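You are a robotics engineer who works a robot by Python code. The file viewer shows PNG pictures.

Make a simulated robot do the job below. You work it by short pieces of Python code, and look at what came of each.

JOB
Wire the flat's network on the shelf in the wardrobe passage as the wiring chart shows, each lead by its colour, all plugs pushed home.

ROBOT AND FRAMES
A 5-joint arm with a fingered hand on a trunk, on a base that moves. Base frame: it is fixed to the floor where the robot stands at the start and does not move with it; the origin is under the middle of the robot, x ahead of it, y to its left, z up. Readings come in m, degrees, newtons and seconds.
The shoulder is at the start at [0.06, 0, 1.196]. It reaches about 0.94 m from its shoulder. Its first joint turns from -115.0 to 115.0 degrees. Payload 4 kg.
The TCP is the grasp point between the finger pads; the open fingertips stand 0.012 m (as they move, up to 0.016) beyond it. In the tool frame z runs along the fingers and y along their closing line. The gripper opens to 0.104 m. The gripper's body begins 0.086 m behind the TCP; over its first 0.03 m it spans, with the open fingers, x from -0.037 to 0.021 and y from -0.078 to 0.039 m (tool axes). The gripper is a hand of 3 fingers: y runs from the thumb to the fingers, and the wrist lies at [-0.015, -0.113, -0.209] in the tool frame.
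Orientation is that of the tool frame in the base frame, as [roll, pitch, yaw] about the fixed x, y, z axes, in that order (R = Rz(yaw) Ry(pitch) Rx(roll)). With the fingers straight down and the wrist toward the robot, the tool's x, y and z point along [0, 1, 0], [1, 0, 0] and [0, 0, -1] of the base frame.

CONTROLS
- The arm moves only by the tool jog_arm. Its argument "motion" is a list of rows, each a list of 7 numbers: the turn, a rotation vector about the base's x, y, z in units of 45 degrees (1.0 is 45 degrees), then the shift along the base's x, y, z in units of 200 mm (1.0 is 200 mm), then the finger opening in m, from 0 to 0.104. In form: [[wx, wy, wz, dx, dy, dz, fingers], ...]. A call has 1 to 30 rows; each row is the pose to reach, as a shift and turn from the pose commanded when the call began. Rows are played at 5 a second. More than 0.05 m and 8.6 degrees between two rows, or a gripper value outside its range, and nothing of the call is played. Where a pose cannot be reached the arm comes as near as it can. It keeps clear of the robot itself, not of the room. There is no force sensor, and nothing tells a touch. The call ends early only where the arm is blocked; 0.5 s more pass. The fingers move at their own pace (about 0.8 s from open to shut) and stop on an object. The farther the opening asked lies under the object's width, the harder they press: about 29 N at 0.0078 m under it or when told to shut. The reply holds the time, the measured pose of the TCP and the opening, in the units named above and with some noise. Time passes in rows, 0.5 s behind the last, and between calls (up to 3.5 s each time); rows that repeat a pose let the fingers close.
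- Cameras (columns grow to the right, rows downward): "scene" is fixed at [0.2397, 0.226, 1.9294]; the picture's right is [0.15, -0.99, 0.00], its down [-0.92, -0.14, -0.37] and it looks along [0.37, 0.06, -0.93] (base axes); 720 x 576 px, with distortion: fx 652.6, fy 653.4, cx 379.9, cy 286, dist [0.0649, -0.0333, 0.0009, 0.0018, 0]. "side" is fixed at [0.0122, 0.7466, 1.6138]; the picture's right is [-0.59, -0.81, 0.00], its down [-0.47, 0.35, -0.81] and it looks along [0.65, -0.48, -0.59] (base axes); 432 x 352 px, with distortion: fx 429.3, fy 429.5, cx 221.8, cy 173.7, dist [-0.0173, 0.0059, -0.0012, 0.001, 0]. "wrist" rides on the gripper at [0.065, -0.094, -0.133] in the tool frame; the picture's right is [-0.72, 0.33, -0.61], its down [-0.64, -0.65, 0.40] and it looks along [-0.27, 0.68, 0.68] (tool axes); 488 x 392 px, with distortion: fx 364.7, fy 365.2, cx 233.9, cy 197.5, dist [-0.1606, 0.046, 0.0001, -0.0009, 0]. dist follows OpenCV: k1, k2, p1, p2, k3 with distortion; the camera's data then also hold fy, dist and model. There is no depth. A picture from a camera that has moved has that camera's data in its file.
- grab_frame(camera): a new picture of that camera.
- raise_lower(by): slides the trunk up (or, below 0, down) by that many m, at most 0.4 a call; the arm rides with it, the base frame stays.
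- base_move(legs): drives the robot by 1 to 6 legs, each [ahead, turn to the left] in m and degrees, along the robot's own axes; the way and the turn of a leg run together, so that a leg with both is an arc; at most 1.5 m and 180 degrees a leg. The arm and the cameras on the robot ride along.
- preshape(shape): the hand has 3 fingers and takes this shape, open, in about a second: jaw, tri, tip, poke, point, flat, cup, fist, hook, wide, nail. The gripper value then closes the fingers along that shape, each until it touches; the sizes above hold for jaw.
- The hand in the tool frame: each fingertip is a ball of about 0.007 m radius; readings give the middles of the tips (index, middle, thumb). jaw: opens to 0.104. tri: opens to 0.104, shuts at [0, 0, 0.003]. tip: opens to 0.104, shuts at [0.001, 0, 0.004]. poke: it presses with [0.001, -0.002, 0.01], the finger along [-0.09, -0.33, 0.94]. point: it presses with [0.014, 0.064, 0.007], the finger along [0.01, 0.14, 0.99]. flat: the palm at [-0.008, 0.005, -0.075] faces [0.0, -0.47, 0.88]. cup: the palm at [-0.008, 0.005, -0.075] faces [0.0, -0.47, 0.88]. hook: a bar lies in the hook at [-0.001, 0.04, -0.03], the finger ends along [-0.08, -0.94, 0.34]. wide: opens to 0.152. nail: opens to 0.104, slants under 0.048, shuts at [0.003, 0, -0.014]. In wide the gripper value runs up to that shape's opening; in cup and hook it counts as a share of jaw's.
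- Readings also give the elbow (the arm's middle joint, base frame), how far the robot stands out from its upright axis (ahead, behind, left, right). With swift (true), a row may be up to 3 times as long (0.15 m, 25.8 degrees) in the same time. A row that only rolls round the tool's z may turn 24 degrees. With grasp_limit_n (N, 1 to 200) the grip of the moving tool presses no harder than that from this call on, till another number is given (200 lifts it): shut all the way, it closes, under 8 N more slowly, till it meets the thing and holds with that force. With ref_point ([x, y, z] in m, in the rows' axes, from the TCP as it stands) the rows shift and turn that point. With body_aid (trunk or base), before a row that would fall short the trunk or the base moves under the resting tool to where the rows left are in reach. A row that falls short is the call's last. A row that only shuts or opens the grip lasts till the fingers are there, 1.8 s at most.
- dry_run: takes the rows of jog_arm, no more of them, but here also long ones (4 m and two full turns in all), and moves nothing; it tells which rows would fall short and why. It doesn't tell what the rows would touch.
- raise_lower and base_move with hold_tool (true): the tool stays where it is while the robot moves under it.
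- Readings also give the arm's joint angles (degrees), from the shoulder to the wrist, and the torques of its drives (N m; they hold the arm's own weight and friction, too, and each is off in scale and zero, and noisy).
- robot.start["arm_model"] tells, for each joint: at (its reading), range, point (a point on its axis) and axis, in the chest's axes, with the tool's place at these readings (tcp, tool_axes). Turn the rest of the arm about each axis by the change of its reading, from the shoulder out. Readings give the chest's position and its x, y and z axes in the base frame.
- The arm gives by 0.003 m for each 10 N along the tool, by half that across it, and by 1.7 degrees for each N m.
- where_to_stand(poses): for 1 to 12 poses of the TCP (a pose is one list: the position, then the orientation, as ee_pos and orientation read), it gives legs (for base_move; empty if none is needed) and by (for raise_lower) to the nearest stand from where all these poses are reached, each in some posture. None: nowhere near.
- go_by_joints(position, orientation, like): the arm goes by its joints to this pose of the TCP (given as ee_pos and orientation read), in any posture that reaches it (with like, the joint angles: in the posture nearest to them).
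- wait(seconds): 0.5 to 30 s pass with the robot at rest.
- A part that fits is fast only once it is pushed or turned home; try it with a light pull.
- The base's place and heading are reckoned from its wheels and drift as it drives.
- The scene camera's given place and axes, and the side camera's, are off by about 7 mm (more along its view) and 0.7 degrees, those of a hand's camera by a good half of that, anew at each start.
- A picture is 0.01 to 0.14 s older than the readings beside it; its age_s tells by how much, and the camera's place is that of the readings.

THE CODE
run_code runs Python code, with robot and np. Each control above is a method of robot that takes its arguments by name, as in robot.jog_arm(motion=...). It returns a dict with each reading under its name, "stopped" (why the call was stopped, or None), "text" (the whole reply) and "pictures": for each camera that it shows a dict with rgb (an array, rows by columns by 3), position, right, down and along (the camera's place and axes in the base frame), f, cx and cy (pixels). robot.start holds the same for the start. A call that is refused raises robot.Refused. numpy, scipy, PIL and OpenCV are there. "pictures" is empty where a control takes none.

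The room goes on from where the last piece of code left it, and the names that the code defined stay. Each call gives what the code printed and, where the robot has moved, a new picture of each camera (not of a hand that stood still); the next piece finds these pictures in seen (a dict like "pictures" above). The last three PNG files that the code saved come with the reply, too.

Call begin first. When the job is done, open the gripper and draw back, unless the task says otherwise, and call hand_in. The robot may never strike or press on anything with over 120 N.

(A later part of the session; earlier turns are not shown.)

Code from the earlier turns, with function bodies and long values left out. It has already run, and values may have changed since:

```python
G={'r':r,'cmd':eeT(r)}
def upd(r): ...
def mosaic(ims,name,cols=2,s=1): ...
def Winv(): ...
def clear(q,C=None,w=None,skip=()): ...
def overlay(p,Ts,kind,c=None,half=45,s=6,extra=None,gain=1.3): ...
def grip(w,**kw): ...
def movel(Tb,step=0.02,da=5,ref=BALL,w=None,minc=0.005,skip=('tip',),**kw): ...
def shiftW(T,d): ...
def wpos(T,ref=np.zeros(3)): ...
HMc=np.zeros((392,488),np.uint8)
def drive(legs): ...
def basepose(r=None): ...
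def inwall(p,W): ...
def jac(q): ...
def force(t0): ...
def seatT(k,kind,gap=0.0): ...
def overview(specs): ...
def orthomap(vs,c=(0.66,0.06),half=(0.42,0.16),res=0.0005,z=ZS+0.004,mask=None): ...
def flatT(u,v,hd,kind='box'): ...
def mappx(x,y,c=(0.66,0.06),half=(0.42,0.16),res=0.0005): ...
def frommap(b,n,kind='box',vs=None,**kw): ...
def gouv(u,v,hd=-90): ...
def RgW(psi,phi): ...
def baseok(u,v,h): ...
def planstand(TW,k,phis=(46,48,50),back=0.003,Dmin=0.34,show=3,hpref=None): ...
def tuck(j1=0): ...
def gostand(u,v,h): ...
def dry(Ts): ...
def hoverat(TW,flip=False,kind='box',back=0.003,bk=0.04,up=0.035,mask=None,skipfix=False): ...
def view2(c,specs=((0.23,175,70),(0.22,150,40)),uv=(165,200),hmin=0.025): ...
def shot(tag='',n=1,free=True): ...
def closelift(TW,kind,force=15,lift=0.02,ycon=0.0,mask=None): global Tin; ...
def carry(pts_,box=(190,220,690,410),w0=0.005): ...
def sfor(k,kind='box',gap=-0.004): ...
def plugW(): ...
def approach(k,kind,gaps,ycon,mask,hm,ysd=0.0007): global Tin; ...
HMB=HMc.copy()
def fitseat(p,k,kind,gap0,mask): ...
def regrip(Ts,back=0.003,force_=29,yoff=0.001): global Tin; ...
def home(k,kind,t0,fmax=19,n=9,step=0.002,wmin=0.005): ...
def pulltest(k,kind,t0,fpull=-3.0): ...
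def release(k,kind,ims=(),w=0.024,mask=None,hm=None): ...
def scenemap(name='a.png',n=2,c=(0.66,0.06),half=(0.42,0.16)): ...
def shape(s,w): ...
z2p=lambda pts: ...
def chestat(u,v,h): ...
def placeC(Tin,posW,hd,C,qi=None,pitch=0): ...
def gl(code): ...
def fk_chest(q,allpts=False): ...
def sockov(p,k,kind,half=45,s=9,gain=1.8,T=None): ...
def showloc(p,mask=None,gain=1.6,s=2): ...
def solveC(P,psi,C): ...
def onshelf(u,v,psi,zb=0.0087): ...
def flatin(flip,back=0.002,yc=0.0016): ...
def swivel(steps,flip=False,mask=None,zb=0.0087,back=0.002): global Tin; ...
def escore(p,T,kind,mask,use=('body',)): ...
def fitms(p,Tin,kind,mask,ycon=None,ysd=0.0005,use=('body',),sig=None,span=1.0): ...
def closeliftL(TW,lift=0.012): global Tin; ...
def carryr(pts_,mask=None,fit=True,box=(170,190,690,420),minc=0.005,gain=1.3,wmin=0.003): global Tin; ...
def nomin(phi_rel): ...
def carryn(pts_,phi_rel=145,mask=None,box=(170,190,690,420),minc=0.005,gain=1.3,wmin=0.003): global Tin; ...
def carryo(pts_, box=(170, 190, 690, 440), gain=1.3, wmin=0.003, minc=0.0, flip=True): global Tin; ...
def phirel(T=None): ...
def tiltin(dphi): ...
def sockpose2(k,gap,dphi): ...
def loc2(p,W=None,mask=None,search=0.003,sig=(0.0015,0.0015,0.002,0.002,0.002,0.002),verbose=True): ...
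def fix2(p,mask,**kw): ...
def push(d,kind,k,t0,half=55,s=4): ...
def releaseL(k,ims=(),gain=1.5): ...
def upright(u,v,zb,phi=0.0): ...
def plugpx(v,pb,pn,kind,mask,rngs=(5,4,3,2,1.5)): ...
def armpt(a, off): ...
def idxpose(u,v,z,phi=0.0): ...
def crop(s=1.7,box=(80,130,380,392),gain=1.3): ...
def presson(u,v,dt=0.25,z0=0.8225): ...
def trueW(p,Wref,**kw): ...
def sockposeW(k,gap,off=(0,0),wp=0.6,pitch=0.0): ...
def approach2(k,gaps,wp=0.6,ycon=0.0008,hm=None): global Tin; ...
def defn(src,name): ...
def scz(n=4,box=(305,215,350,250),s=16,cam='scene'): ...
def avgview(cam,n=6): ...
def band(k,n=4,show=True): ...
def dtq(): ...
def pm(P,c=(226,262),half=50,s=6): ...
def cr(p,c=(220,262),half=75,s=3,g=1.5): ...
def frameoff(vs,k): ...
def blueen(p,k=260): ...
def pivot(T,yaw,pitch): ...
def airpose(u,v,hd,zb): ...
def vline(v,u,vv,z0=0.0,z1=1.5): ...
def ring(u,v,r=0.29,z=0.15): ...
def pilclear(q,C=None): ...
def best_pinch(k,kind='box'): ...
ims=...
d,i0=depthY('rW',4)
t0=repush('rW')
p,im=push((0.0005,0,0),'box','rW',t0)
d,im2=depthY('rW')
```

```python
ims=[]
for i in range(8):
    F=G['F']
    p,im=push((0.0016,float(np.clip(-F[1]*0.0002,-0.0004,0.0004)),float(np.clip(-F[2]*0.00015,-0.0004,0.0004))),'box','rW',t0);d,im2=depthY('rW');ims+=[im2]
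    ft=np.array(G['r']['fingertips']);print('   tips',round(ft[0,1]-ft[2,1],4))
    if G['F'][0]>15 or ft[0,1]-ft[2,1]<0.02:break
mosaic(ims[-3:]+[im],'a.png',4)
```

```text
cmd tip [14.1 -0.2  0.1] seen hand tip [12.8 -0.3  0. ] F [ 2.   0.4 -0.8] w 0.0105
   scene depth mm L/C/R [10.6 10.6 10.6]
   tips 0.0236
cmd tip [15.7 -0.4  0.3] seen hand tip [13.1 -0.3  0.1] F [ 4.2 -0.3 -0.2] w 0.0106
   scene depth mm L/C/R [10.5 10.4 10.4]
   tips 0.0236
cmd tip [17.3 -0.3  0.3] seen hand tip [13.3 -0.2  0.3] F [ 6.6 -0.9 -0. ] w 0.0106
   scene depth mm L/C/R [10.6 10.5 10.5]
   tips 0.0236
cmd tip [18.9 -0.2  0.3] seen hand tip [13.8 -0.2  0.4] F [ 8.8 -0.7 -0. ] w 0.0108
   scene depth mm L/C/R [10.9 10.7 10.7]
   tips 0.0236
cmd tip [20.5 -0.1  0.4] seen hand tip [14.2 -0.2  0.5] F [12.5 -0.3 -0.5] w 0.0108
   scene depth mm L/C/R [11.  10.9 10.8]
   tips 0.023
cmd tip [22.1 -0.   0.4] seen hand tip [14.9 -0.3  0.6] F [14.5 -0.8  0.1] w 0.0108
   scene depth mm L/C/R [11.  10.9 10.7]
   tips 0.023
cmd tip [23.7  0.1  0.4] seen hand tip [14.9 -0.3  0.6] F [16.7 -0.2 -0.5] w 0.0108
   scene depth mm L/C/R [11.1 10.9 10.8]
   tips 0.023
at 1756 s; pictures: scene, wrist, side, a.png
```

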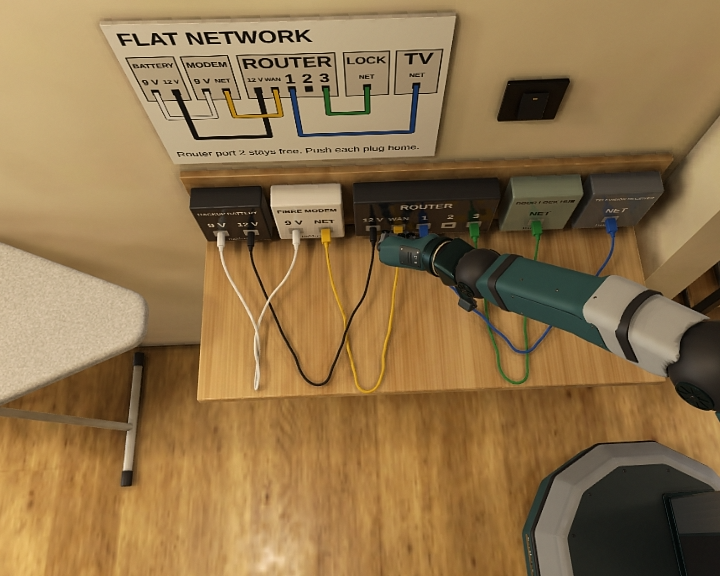

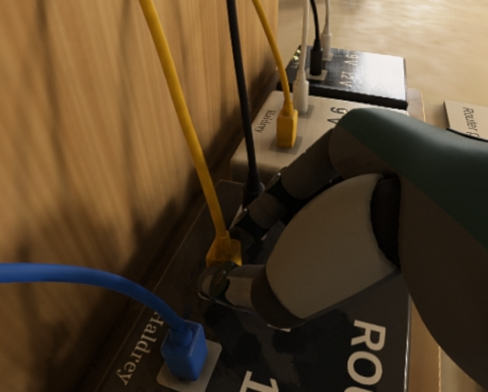

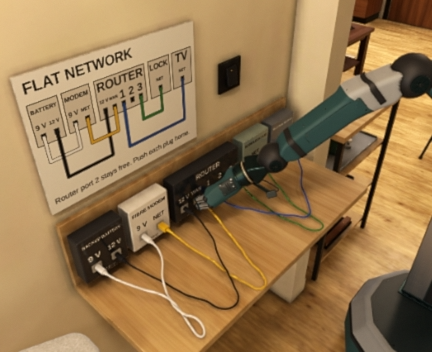

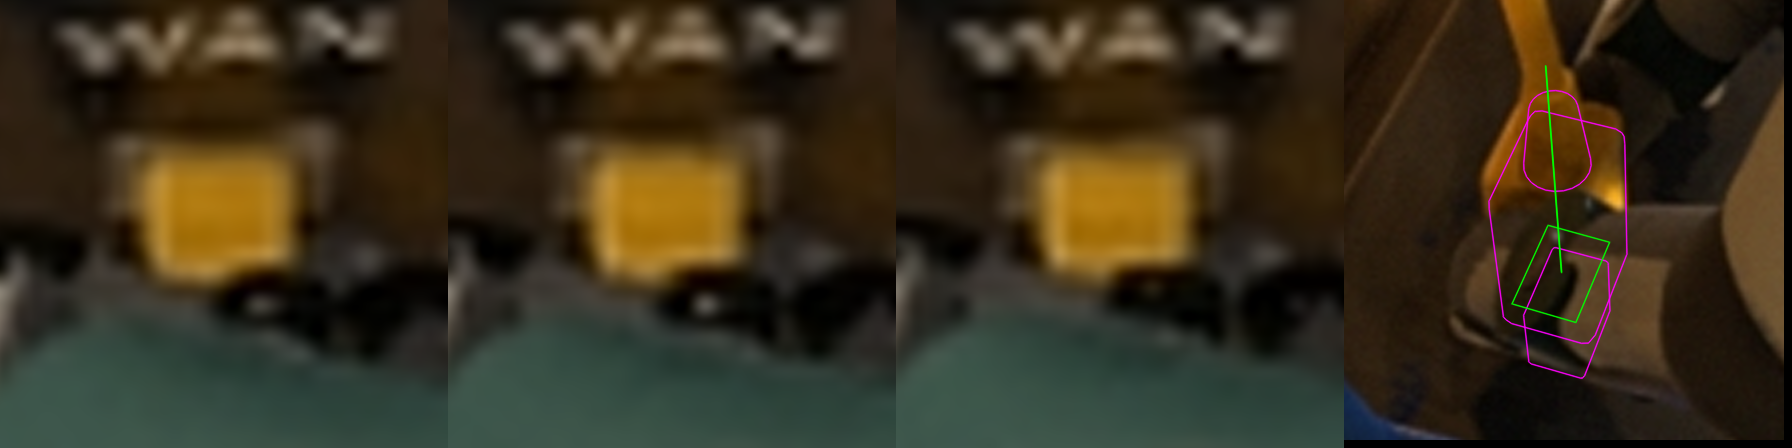

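```python
p,im=push((-0.0075,0,-0.0002),'box','rW',t0);depthY('rW')
Ts=releaseB('rW');depthY('rW',4);depthY('mN',4)
p=fix2(shot('v',3),HMB,search=0.006)
for k in('r1','rW'):
    print(k);fitseat(p,k,'box',0.0,HMc|HMB)
print('r12');fitseat(p,'r12','rnd',0.0,HMc|HMB)
```

```text
cmd tip [16.2  0.2  0.2] seen hand tip [13.8 -0.4  0.2] F [ 6.5  1.4 -1.9] w 0.0107
   scene depth mm L/C/R [10.9 10.8 10.8]
loc2 n 8 med px 0.06 rot [ 0.24  0.01 -0.1 ] shift mm [-0.  -0.  -0.1]
fit n 38 med px 0.09 d deg [-0.1 -0.5 -0.2] mm [-0.78 -0.01 -0.03]
gap mm 0.78 off [-0.1  0.1] rpy [-0.1 -0.5 -0.2]
   scene depth mm L/C/R [10.7 10.6 10.9]
   scene depth mm L/C/R [10.6 10.7 10.7]
loc2 n 15 med px 0.12 rot [-0.05  0.01 -0.02] shift mm [ 0.6  1.1 -0.6]
r1
fit n 80 med px 0.25 d deg [-0.6 -1.2 -0.6] mm [-0.38  0.05  0.08]
gap mm 0.39 off [-0.1  0.3] rpy [-0.6 -1.2 -0.6]
rW
fit n 69 med px 0.13 d deg [ 0.1 -1.4 -0.4] mm [-0.46  0.14  0.18]
gap mm 0.46 off [0.1 0.5] rpy [ 0.1 -1.4 -0.4]
r12
fit n 40 med px 0.26 d deg [ 0.   1.1 -0.1] mm [0.32 0.23 0.33]
gap mm -0.32 off [0.2 0.1] rpy [ 0.   1.1 -0.1]
at 1762 s; pictures: scene, wrist, side, a.png
```

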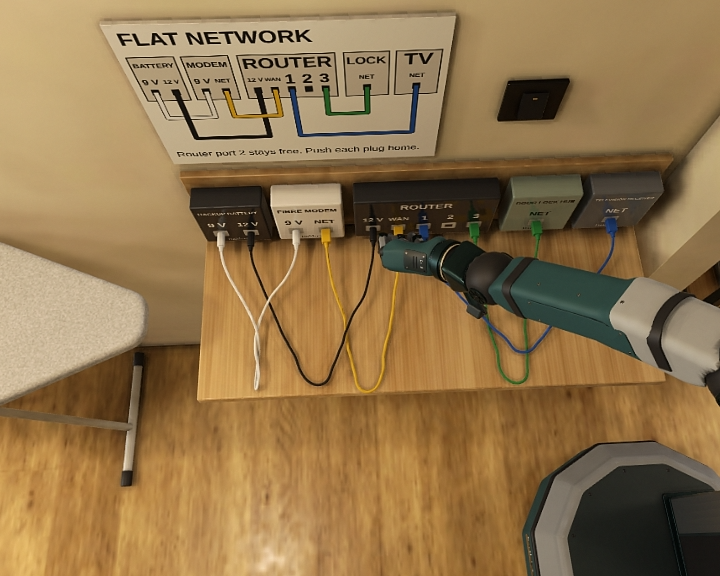

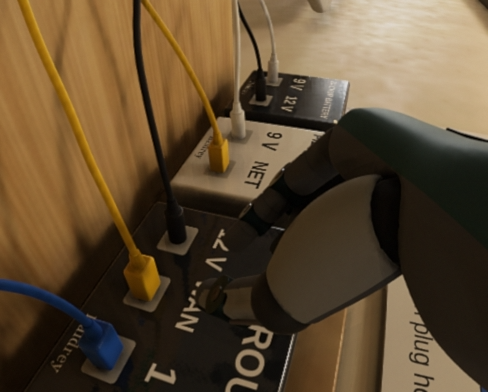

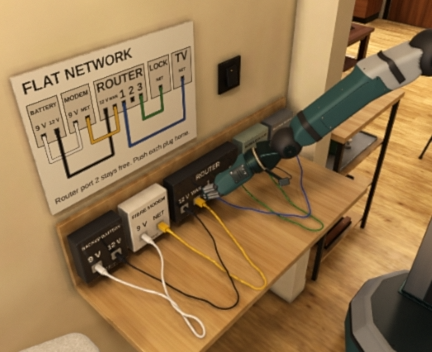

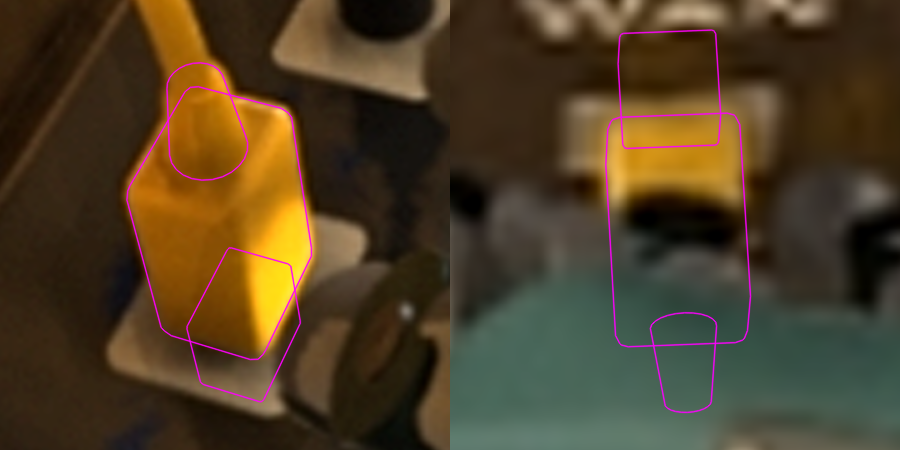

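```python
movel(shiftW(G['cmd'],(-0.04,0,0.05)),step=0.02)
print(clear(G['r']['joint angles']),wpos(G['cmd']).round(3))
u0,v0,h0=basepose();print(baseok(u0-0.005,v0+0.29,h0))
drive([[0.135,0]])
movel(shiftW(G['cmd'],(0.03,0,-0.04)),step=0.02)
p=fix2(shot('v',3),HMB,search=0.012);p=fix2(shot('v',3),HMB,search=0.004)
for k,kind in(('mN','box'),('m9','rnd'),('r12','rnd')):
    print(k);fitseat(p,k,kind,0.0,HMc|HMB)
mosaic([overlay(inwall(p,p['W']),[seatT(k,kind)],kind,half=35,s=7,gain=1.3) for k,kind in(('mN','box'),('m9','rnd'),('b12','rnd'))],'a.png',3)
```

```text
(0.0801, 'tip-boxes') [0.721 0.11  0.972]
0.020746375617649915
base [ 0.2179 -0.3636 91.0683]
loc2 n 21 med px 0.07 rot [ 0.25 -0.04  0.07] shift mm [-1.1 -0.9  0.6]
loc2 n 20 med px 0.07 rot [ 0.02 -0.03  0.03] shift mm [ 0.2 -0.1 -0.2]
mN
fit n 65 med px 0.17 d deg [-0.3 -0.8  1.1] mm [ 0.48 -0.11 -0.14]
gap mm -0.47 off [0.1 0. ] rpy [-0.3 -0.8  1.1]
m9
fit n 41 med px 0.36 d deg [ 0.1 -2.   0.2] mm [-1.13 -0.25 -0.34]
gap mm 1.14 off [-0.2  0.1] rpy [ 0.1 -2.   0.2]
r12
fit n 0 med px nan d deg [0. 0. 0.] mm [0. 0. 0.]
gap mm -0.00 off [0. 0.] rpy [0. 0. 0.]
at 1768 s; pictures: scene, wrist, side, a.png
```

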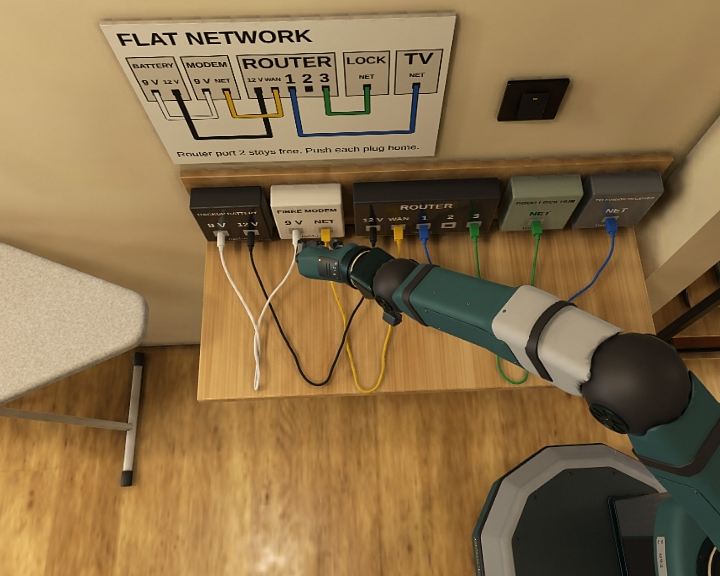

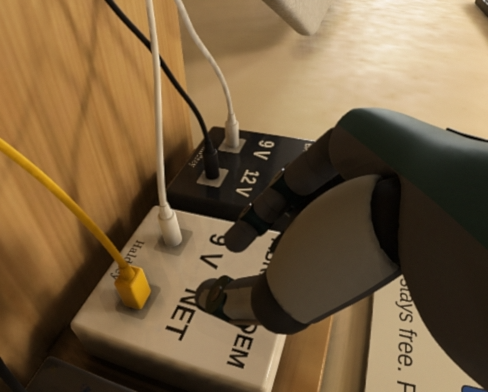

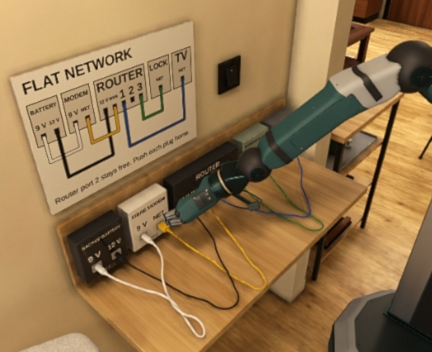

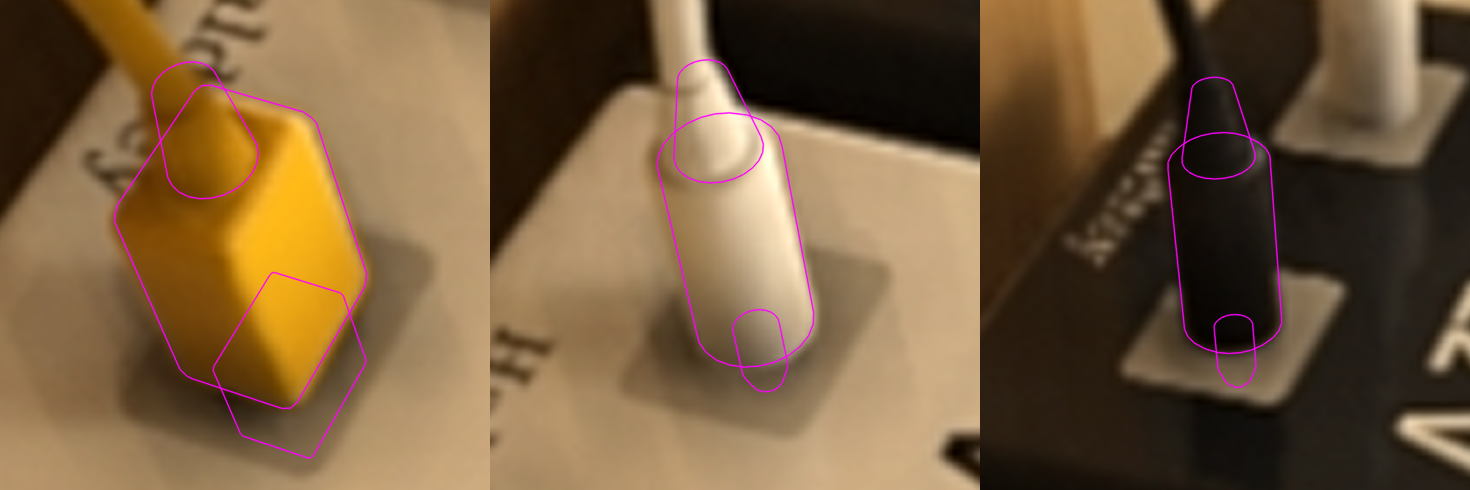

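```python
defn('''
def repushR(k,back=0.001,fg=25):
    global Tin
    def bp():
        qi=np.array([48,58,0,84,0,-23,-65.]);o=[]
        for a in np.arange(28,52,1.0):
            q,M,ep,eo=ikr(G['W']@pinchT(k,a,back=back,kind='rnd'),qi=qi);o.append((eo+ep*1e3,a,q,M))
        b=min(o,key=lambda x:x[0]);print(k,'a',b[1],'err',round(b[0],2),b[2].round(1));return b[3]
    Tg=bp();Tpre=Tg.copy();Tpre[:3,3]-=Tpre[:3,2]*0.012;Tpre=shiftW(Tpre,(0,0,0.014))
    grip(0.023);movel(shiftW(Tpre,(-0.01,0,0.02)),step=0.015,minc=0.0);p=fix2(shot('v',2),HMB,search=0.008)
    Tg=bp();Tpre=Tg.copy();Tpre[:3,3]-=Tpre[:3,2]*0.012;Tpre=shiftW(Tpre,(0,0,0.014));movel(Tpre,step=0.008,minc=0.0)
    p=fix2(shot('push',2),HMB,search=0.005);Tg=bp()
    movel(Tg,step=0.005,minc=-0.02);p=fix2(shot('push',2),HMB,search=0.004);print('ball-plug',((wpos(G['cmd'],BALL)-seatT(k,'rnd')[:3,3])*1e3).round(1))
    upd(robot.wait(seconds=0.5));t0=list(G['r']['joint torques']);Tin=np.linalg.inv(Winv()@G['cmd'])@seatT(k,'rnd')
    grip(0.0,grasp_limit_n=fg);upd(robot.wait(seconds=0.5));G['F']=force(t0);print('w',G['r']['width'],G['r']['fingertips'][::2],'F',G['F'])
    return t0
''','repushR')
defn('''
def scrop(k,n=3,gain=1.2):
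    v=avgview('scene',n);cc=fproj(v,SK[k])[0];return overlay(v,[],'box',c=cc+[0,3],half=14,s=16,gain=gain)
''','scrop')
i0=scrop('m9')
drive([[0.055,0]])
t0=repushR('m9')
p,im=push((0.0005,0,0),'rnd','m9',t0);mosaic([i0,im,scrop('m9')],'a.png',3)
```

```text
base [ 0.2182 -0.3062 91.0148]
m9 a 41.0 err 0.02 [ 45.9  64.    0.   69.1   0.  -11.6 -62.2]
loc2 n 13 med px 0.08 rot [-0.39  0.    0.07] shift mm [ 0.  -0.1 -0.4]
m9 a 41.0 err 0.1 [ 45.9  64.1   0.   69.    0.  -11.3 -62.5]
loc2 n 12 med px 0.07 rot [ 0.06  0.   -0.01] shift mm [ 0.3  0.4 -0.7]
m9 a 41.0 err 0.08 [ 45.9  64.3   0.   68.8   0.  -11.3 -62.4]
loc2 n 6 med px 0.03 rot [ 0.01 -0.   -0.01] shift mm [ 0.6 -0.5  0.1]
ball-plug [-1.6  0.5 -0.2]
w 0.0063 [[0.0009, 0.0104, 0.004], [-0.0008, -0.0105, 0.0031]] F [-0.2  0.  -0.2]
cmd tip [10. -0.  0.] seen hand tip [10.1 -0.5 -0.2] F [-0.8 -0.7  0.3] w 0.0063
at 1778 s; pictures: scene, wrist, side, a.png
```

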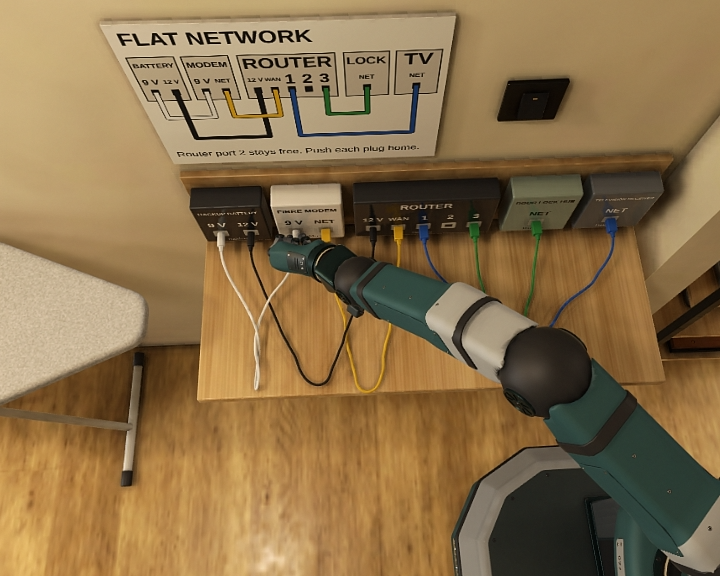

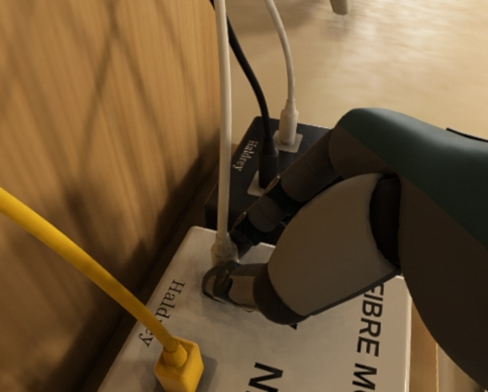

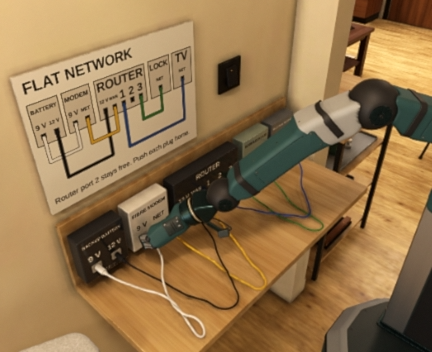

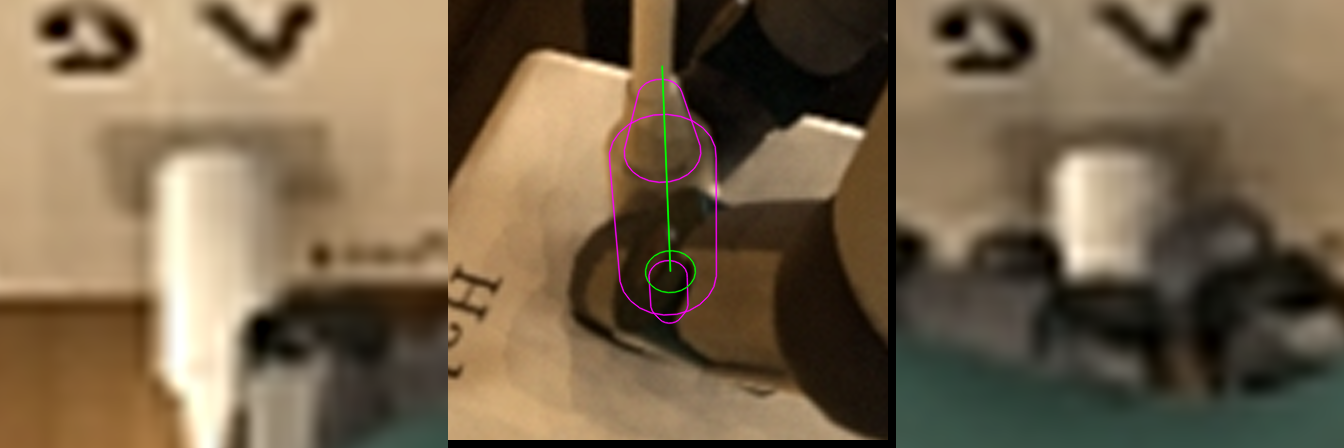

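```python
defn('''
def pushR(k,t0,fmax=12.5,n=8):
    ims=[]
    for i in range(n):
        F=G['F']
        p,im=push((0.0016,float(np.clip(-F[1]*0.0002,-0.0004,0.0004)),float(np.clip(-F[2]*0.00015,-0.0004,0.0004))),'rnd',k,t0)
        ft=np.array(G['r']['fingertips']);print('   tips',round(ft[0,1]-ft[2,1],4))
        if G['F'][0]>fmax or ft[0,1]-ft[2,1]<0.0165:break
    return [im,scrop(k)]
''','pushR')
defn('''
def letgoR(k,t0):
    F=G['F'][0];push((-max(0,F-4)*0.0006,0,0),'rnd',k,t0)
    grip(0.021);Tz=G['cmd'].copy();Tz[:3,3]-=Tz[:3,2]*0.018;Tz=shiftW(Tz,(0,0,0.012));movel(Tz,step=0.008,minc=-0.02)
    movel(shiftW(G['cmd'],(-0.02,0,0.03)),step=0.012,minc=-0.02)
    p=fix2(shot('v',3),HMB,search=0.006);fitseat(p,k,'rnd',0.0,HMc|HMB)
    return [overlay(inwall(p,p['W']),[seatT(k,'rnd')],'rnd',half=32,s=7,gain=1.3),scrop(k)]
''','letgoR')
ims=pushR('m9',t0);ims+=letgoR('m9',t0);mosaic(ims,'a.png',4)
```

```text
cmd tip [11.6  0.1 -0. ] seen hand tip [10.5 -0.4 -0.2] F [ 3.3 -0.6  0.2] w 0.0063
   tips 0.0209
cmd tip [13.2  0.2 -0. ] seen hand tip [10.7 -0.3 -0.4] F [ 6.2 -0.1  0. ] w 0.0064
   tips 0.0208
cmd tip [14.8  0.2 -0. ] seen hand tip [10.8 -0.5 -0.3] F [ 8.6 -0.8 -0.8] w 0.0064
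   tips 0.0208
cmd tip [16.4  0.3  0.1] seen hand tip [11.3 -0.2  0.1] F [ 9.8  0.  -1.2] w 0.0063
   tips 0.0194
cmd tip [18.   0.3  0.3] seen hand tip [11.3 -0.3  0.5] F [14.1 -1.  -1.3] w 0.0068
   tips 0.0194
cmd tip [11.9  0.4  0.3] seen hand tip [10.6 -0.2  0.4] F [ 3.2 -0.6  0.4] w 0.0064
loc2 n 18 med px 0.10 rot [ 0.15  0.03 -0.02] shift mm [-0.6  0.6 -0.2]
fit n 64 med px 0.25 d deg [ 0.1 -0.8 -0.4] mm [ 0.5 -0.   0.1]
gap mm -0.50 off [-0.1  0.3] rpy [ 0.1 -0.8 -0.4]
at 1788 s; pictures: scene, wrist, side, a.png
```

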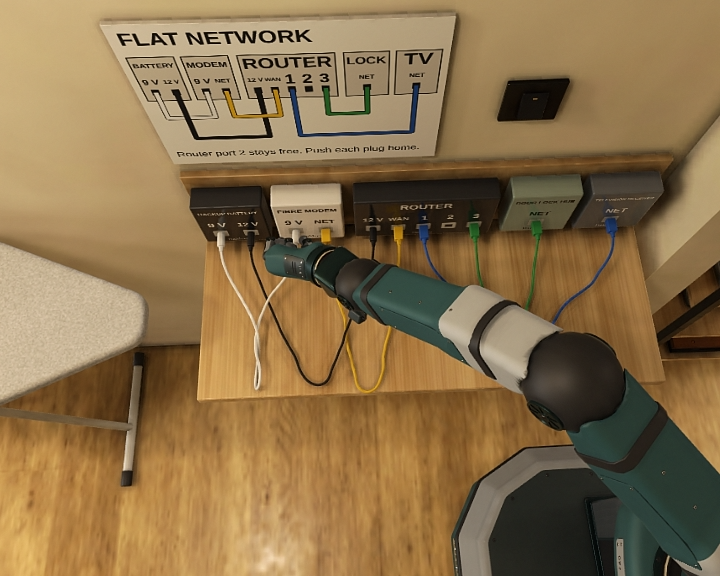

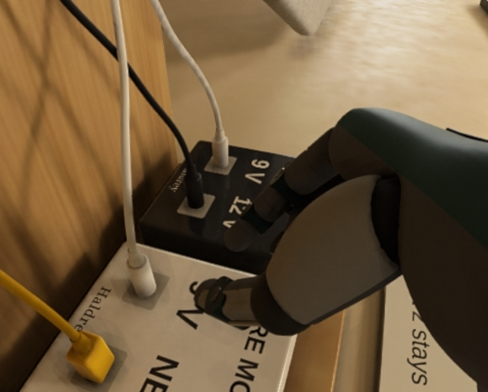

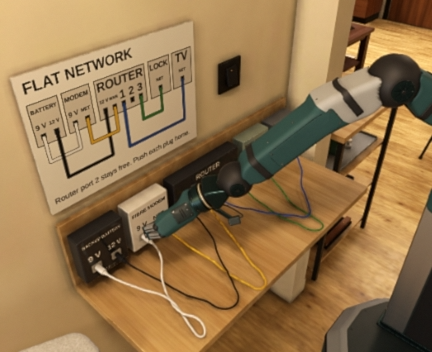

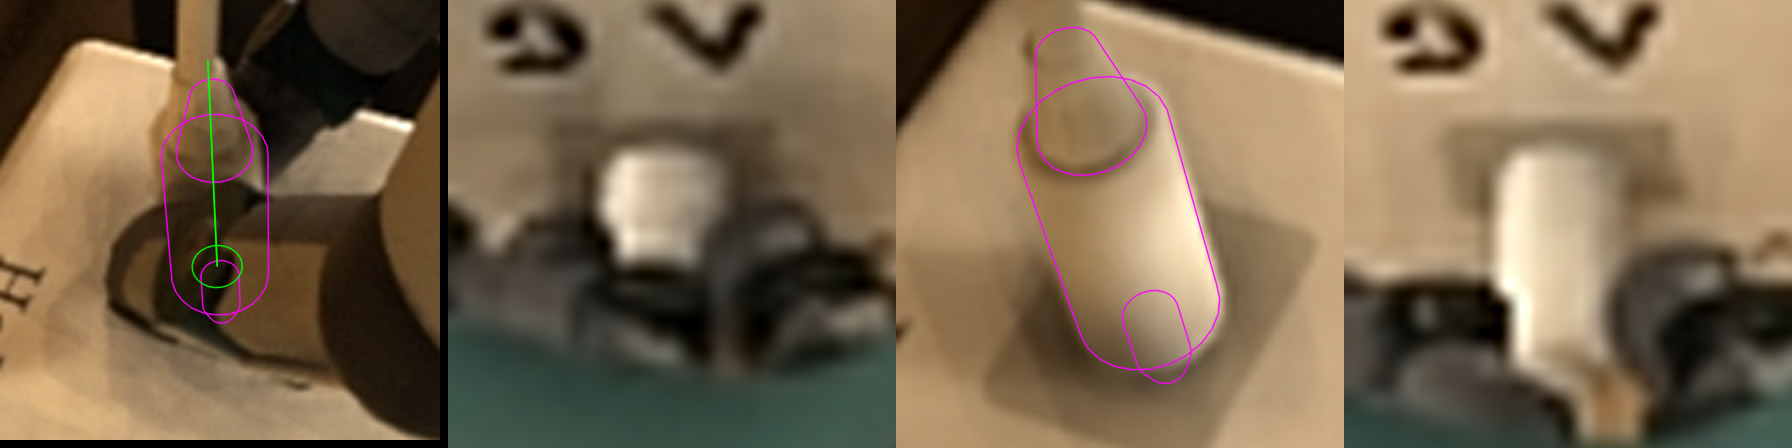

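```python
movel(shiftW(G['cmd'],(-0.01,0,0.015)),step=0.02)
drive([[0.08,0]])
p=fix2(shot('v',3),HMB,search=0.01)
for k in('b12','b9'):
    print(k);fitseat(p,k,'rnd',0.0,HMc|HMB)
i0=[overlay(inwall(p,p['W']),[seatT(k,'rnd')],'rnd',half=32,s=7,gain=1.6) for k in('b12','b9')]
t0=repushR('b12')
p,im=push((0.0005,0,0),'rnd','b12',t0);mosaic(i0+[im,scrop('b12',gain=2.0)],'a.png',4)
```

```text
base [ 0.2169 -0.226  90.9922]
loc2 n 12 med px 0.06 rot [-0.05 -0.02 -0.02] shift mm [ 0.6 -0.7  0.9]
b12
fit n 60 med px 0.11 d deg [ 0.  -0.3  0.2] mm [ 0.11 -0.06 -0.07]
gap mm -0.11 off [-0. -0.] rpy [ 0.  -0.3  0.2]
b9
fit n 47 med px 0.33 d deg [-0.1 -1.4 -0.1] mm [1.02 0.03 0.14]
gap mm -1.01 off [0.  0.5] rpy [-0.1 -1.4 -0.1]
b12 a 41.0 err 0.01 [ 46.   64.3   0.   68.7   0.  -11.3 -62.4]
loc2 n 7 med px 0.15 rot [-0.02 -0.02  0.01] shift mm [-0.3 -0.4  0.3]
b12 a 41.0 err 0.01 [ 46.   64.1   0.   68.9   0.  -11.3 -62.4]
loc2: too few 2
b12 a 41.0 err 0.02 [ 46.   64.2   0.   68.8   0.  -11.3 -62.4]
loc2 n 3 med px 0.02 rot [ 0.  0. -0.] shift mm [ 0.7  0.1 -0.5]
ball-plug [-1.7 -0.   0.5]
w 0.0062 [[0.0083, 0.0091, 0.0055], [-0.0011, -0.0111, 0.0021]] F [ 2.7  2.7 -1.1]
cmd tip [10.  0. -0.] seen hand tip [ 8.1  0.6 -0.8] F [ 3.9 -2.4  1.9] w 0.0059
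at 1800 s; pictures: scene, wrist, side, a.png
```

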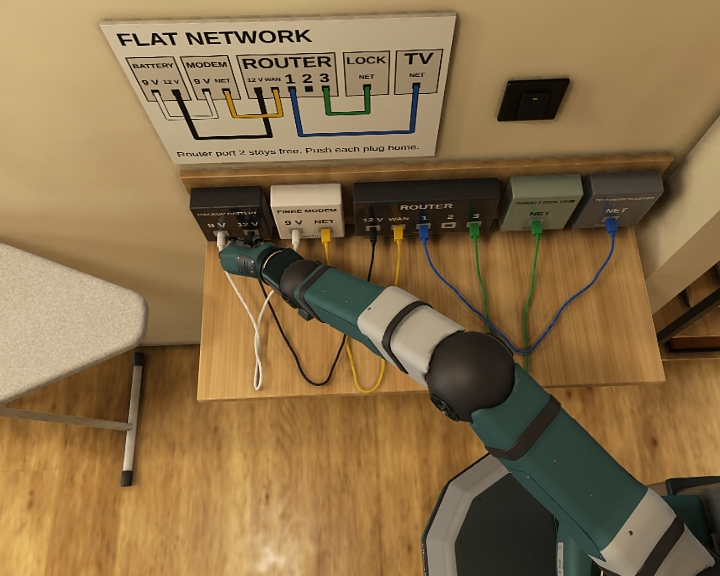

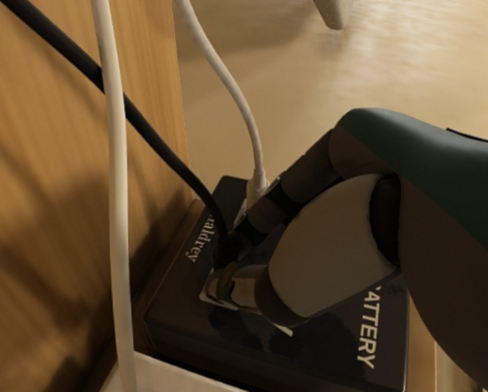

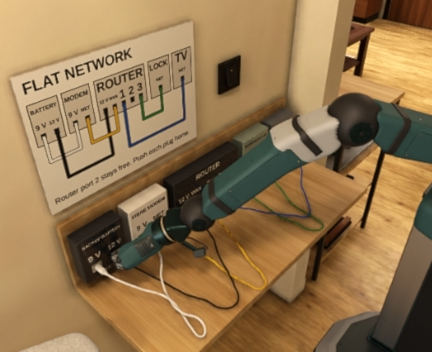

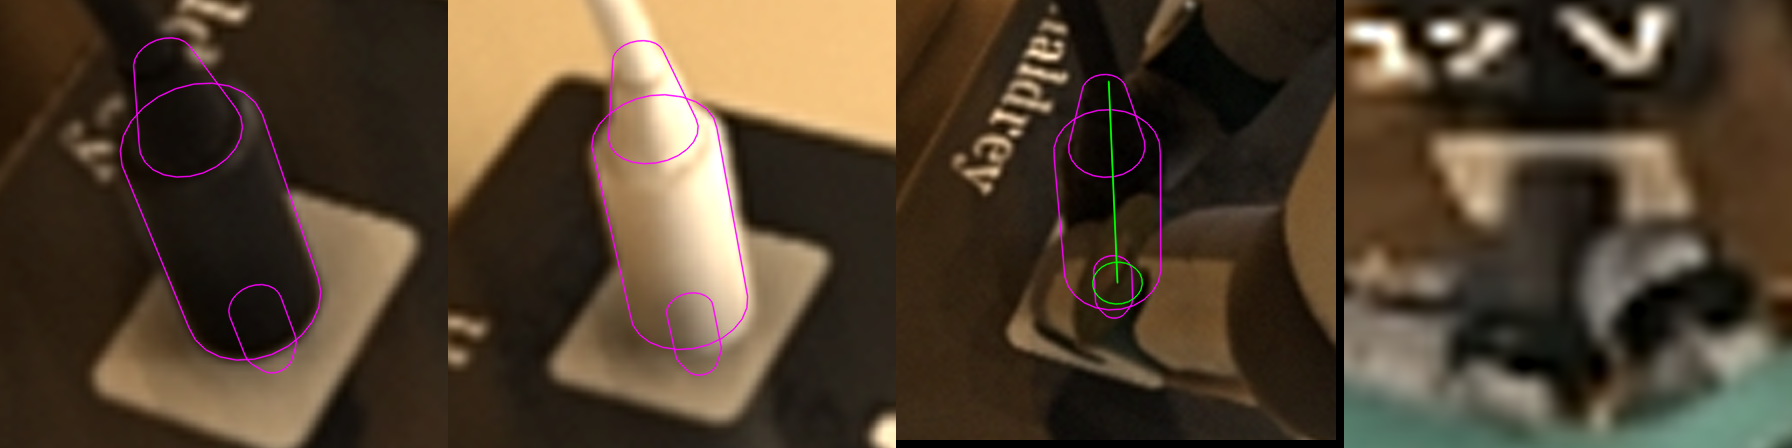

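```python
print(G['r']['fingertips'])
grip(0.023);upd(robot.wait(seconds=0.5));print(G['r']['fingertips'],force(t0))
p=shot('push',2);i0=sockov(dict(p,W=G['W'].copy()),'b12','rnd',half=55,s=4,gain=1.8)
movel(shiftW(G['cmd'],(0.0003,0,0.001)),step=0.003,minc=-0.02);upd(robot.wait(seconds=0.5));t0=list(G['r']['joint torques']);Tin=np.linalg.inv(Winv()@G['cmd'])@seatT('b12','rnd')
grip(0.0,grasp_limit_n=12);upd(robot.wait(seconds=0.5));print(G['r']['width'],G['r']['fingertips'],force(t0))
grip(0.0,grasp_limit_n=22);upd(robot.wait(seconds=0.5));print(G['r']['width'],G['r']['fingertips'],force(t0))
p,im=push((0.0005,0,0),'rnd','b12',t0);mosaic([i0,im,scrop('b12',gain=2.0)],'a.png',4)
```

```text
[[0.001, 0.0093, 0.0045], [-0.0092, -0.0023, -0.0593], [-0.0014, -0.0106, 0.0021]]
[[-0.0002, 0.0174, 0.0041], [-0.0088, -0.0055, -0.0483], [-0.0006, -0.0192, 0.0036]] [ 0.4 -0.3 -0.1]
0.0109 [[0.0011, 0.0115, 0.0042], [-0.0088, -0.0033, -0.0559], [0.0001, -0.0131, 0.0016]] [-1.  -0.4  0.1]
0.0104 [[0.0007, 0.0104, 0.0034], [-0.0093, -0.0022, -0.0579], [0.0, -0.0116, 0.0016]] [-1.2 -0.  -0.5]
cmd tip [10. -0.  0.] seen hand tip [ 9.8  0.1 -0.1] F [-1.2 -0.3 -0.5] w 0.0104
at 1807 s; pictures: scene, wrist, side, a.png
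```

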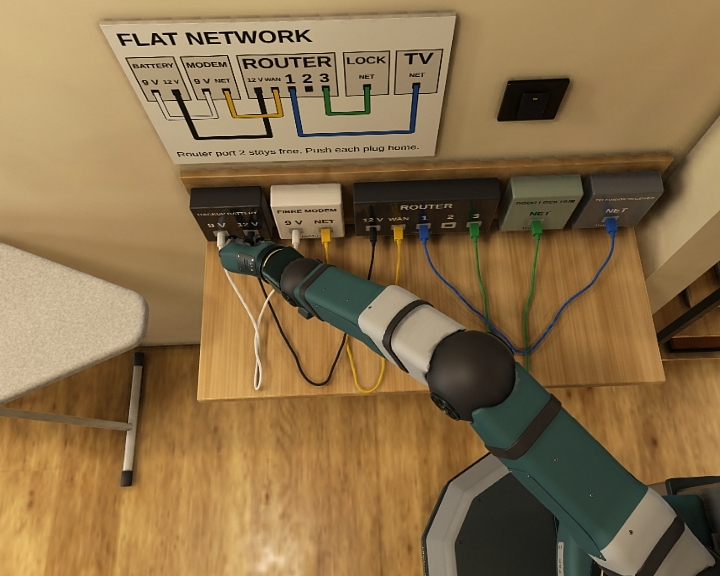

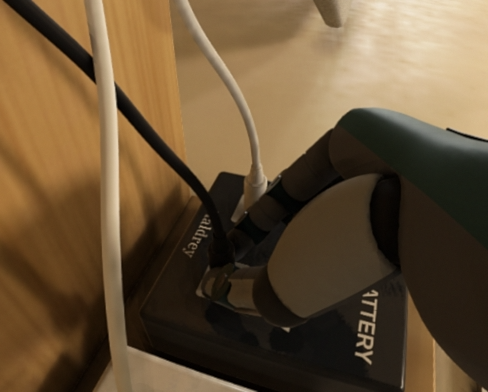

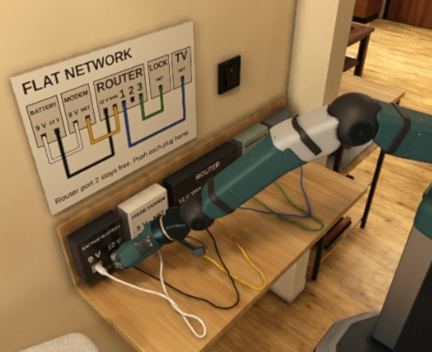

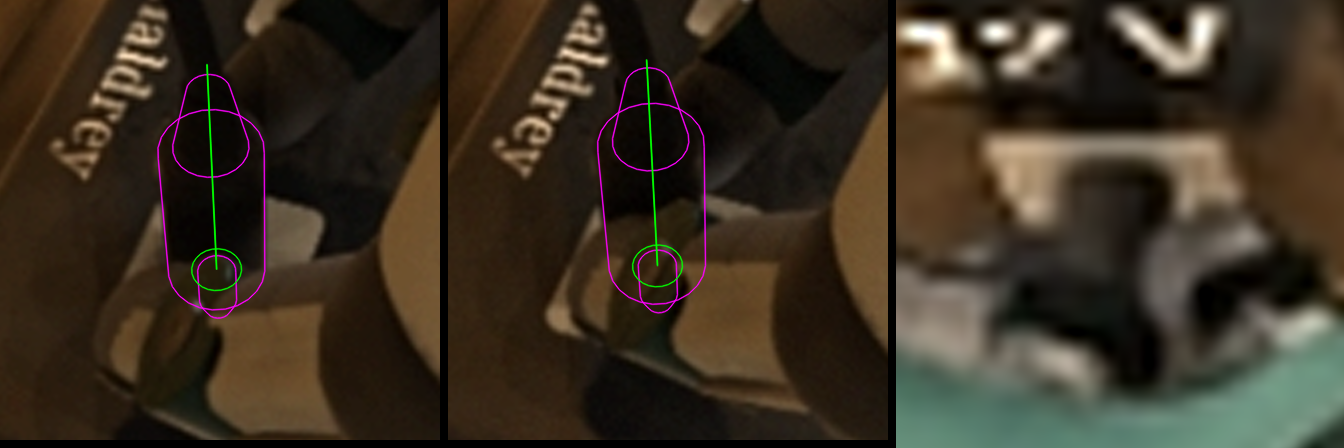

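```python
ims=[scrop('b12',gain=2.0)]
a=pushR('b12',t0);ims.append(a[1])
push((-G['F'][0]*0.00055,0,0),'rnd','b12',t0);ims.append(scrop('b12',gain=2.0))
for i in range(6):
    if G['F'][0]<-3.3:break
    p,im=push((-0.0012,0,0),'rnd','b12',t0)
ims.append(scrop('b12',gain=2.0));ims+=[a[0],im]
print(G['r']['fingertips'])
mosaic(ims,'a.png',4)
```

```text
cmd tip [11.6  0.   0.1] seen hand tip [10.7  0.2  0.3] F [ 1.2 -1.2  0.5] w 0.0092
   tips 0.0225
cmd tip [13.2  0.2  0. ] seen hand tip [10.9  0.1  0.2] F [ 4.7 -0.4 -1.6] w 0.0087
   tips 0.0225
cmd tip [14.8  0.3  0.3] seen hand tip [11.4  0.2  0.4] F [ 7.6 -0.8 -0.8] w 0.0088
   tips 0.0225
cmd tip [16.4  0.4  0.4] seen hand tip [11.9  0.1  0.9] F [10.3 -0.6 -1.3] w 0.0088
   tips 0.0225
cmd tip [18.   0.5  0.6] seen hand tip [12.4  0.1  1.1] F [12.5 -0.5 -1.6] w 0.0095
   tips 0.0221
cmd tip [19.6  0.6  0.9] seen hand tip [12.5  0.2  1.6] F [15.9  0.9 -2.1] w 0.0095
   tips 0.0198
cmd tip [10.9  0.7  0.8] seen hand tip [10.5  0.2  0.7] F [-1.6 -0.8 -0.1] w 0.0086
cmd tip [9.7 0.8 0.8] seen hand tip [9.8 0.3 0.9] F [-2.  -0.4  0.1] w 0.0087
cmd tip [8.5 0.8 0.8] seen hand tip [8.3 0.3 0.9] F [-2.1  0.1 -0.3] w 0.0078
cmd tip [7.3 0.8 0.8] seen hand tip [5.7 1.  3.5] F [ 1.3 -0.6 -6.5] w 0.0051
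cmd tip [6.1 0.8 0.8] seen hand tip [4.9 0.7 3.5] F [ 1.   0.2 -6.7] w 0.0047
cmd tip [4.9 0.9 0.8] seen hand tip [4.5 0.8 3.3] F [ 0.3  0.1 -6.6] w 0.0046
cmd tip [3.7 0.9 0.7] seen hand tip [3.3 0.3 2.8] F [-1.1 -0.4 -6.1] w 0.0045
[[0.0012, 0.0061, 0.0029], [-0.0097, -0.0045, -0.0505], [-0.003, -0.0055, 0.0016]]
at 1821 s; pictures: scene, wrist, side, a.png
```

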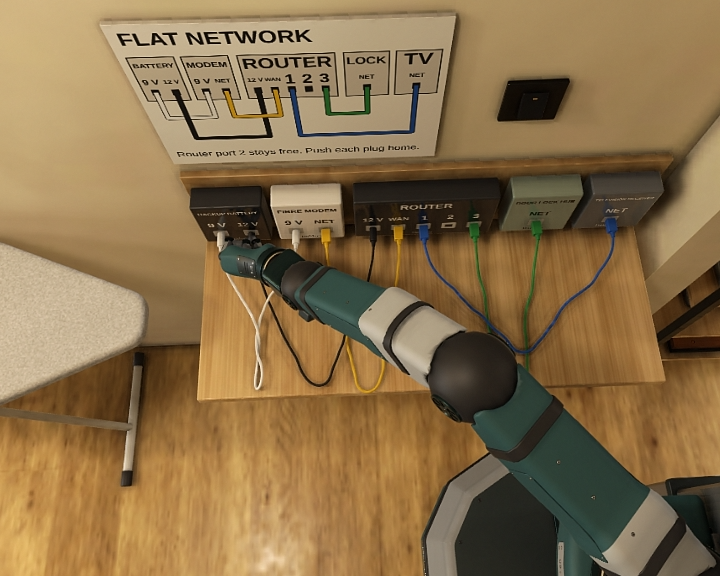

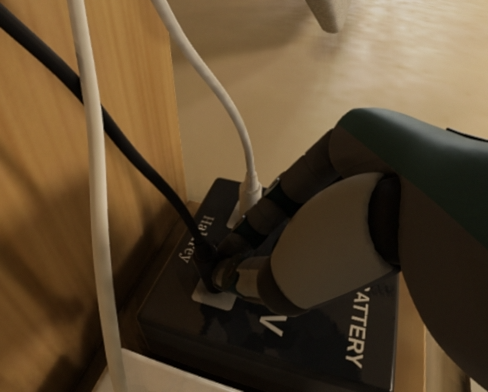

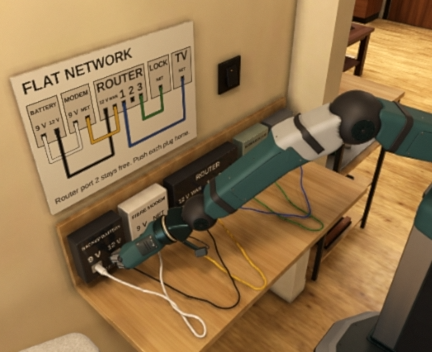

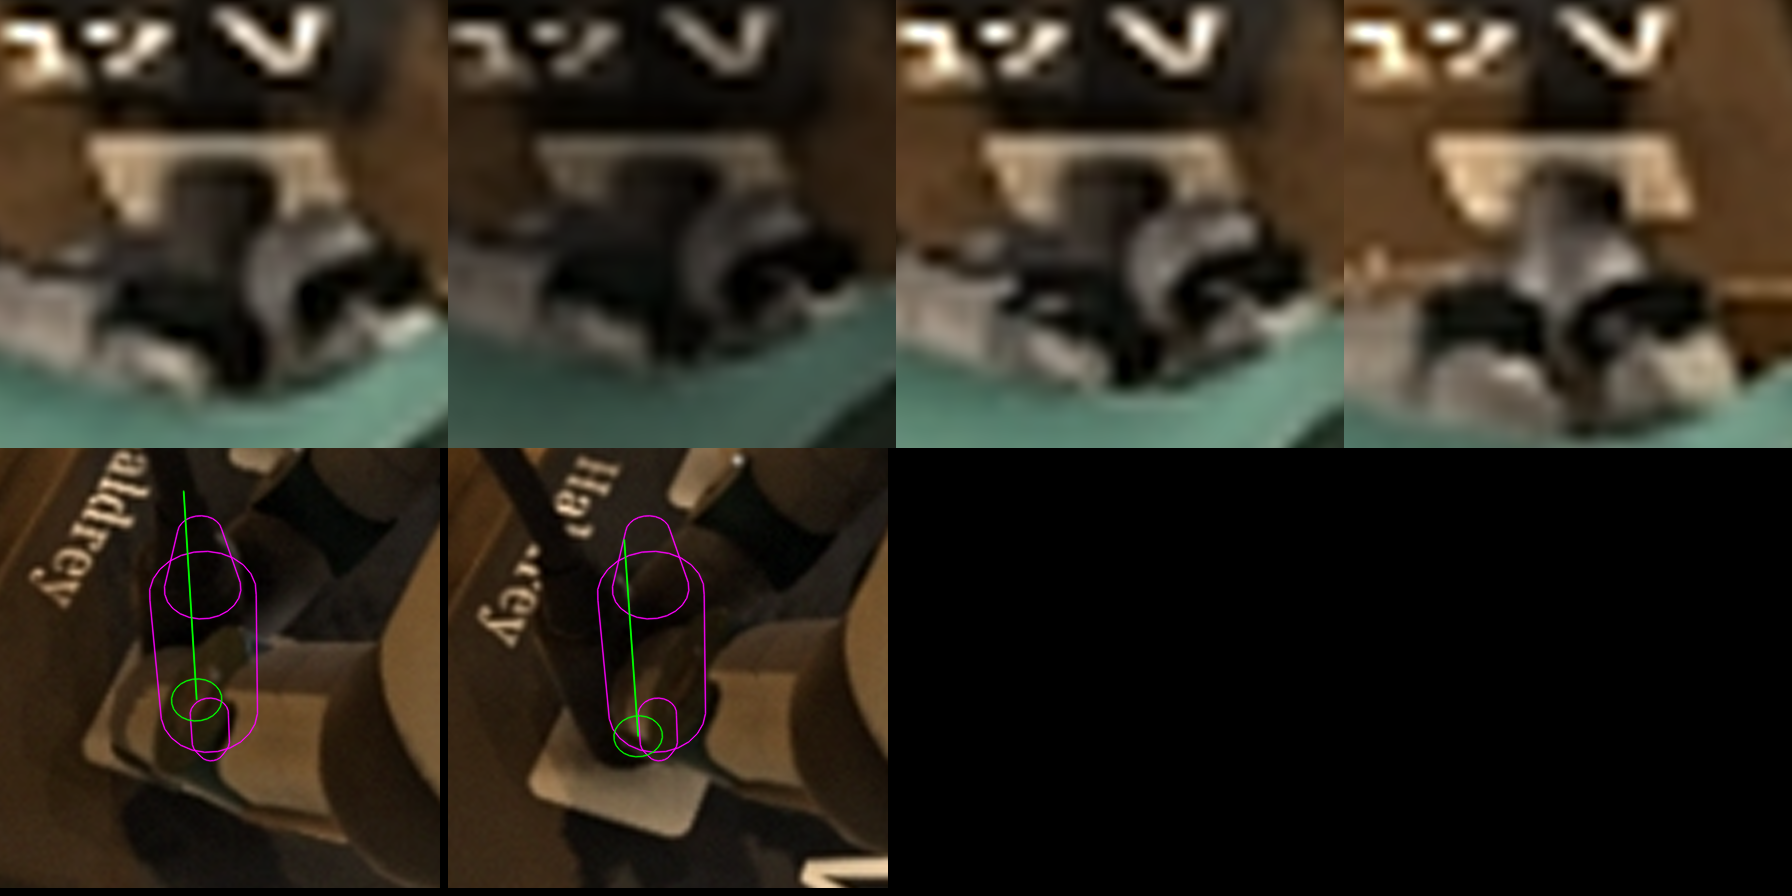

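```python
grip(0.023);upd(robot.wait(seconds=0.5));print(force(t0))
Tz=G['cmd'].copy();Tz[:3,3]-=Tz[:3,2]*0.012;Tz=shiftW(Tz,(0,0,0.014));movel(Tz,step=0.008,minc=-0.02)
movel(shiftW(G['cmd'],(-0.015,0,0.025)),step=0.012,minc=-0.02)
p=fix2(shot('v',3),HMB,search=0.006)
for k in('b12','b9'):
    print(k);fitseat(p,k,'rnd',0.0,HMc|HMB)
mosaic([overlay(inwall(p,p['W']),[seatT(k,'rnd')],'rnd',half=32,s=7,gain=1.8) for k in('b12','b9')]+[scrop('b12',gain=2.0),scrop('r12',gain=2.0)],'a.png',4)
```

```text
[-0.1  0.3 -0.1]
loc2 n 4 med px 0.07 rot [0.04 0.   0.01] shift mm [1.1 0.3 0.6]
b12
fit n 55 med px 0.21 d deg [-0.  -0.5  0.4] mm [-0.83 -0.4  -0.48]
gap mm 0.83 off [-0.3 -0.4] rpy [-0.  -0.5  0.4]
b9
fit n 41 med px 0.38 d deg [-0.  -1.3  0. ] mm [0.39 0.05 0.19]
gap mm -0.39 off [0.1 0.5] rpy [-0.  -1.3  0. ]
at 1825 s; pictures: scene, wrist, side, a.png
```

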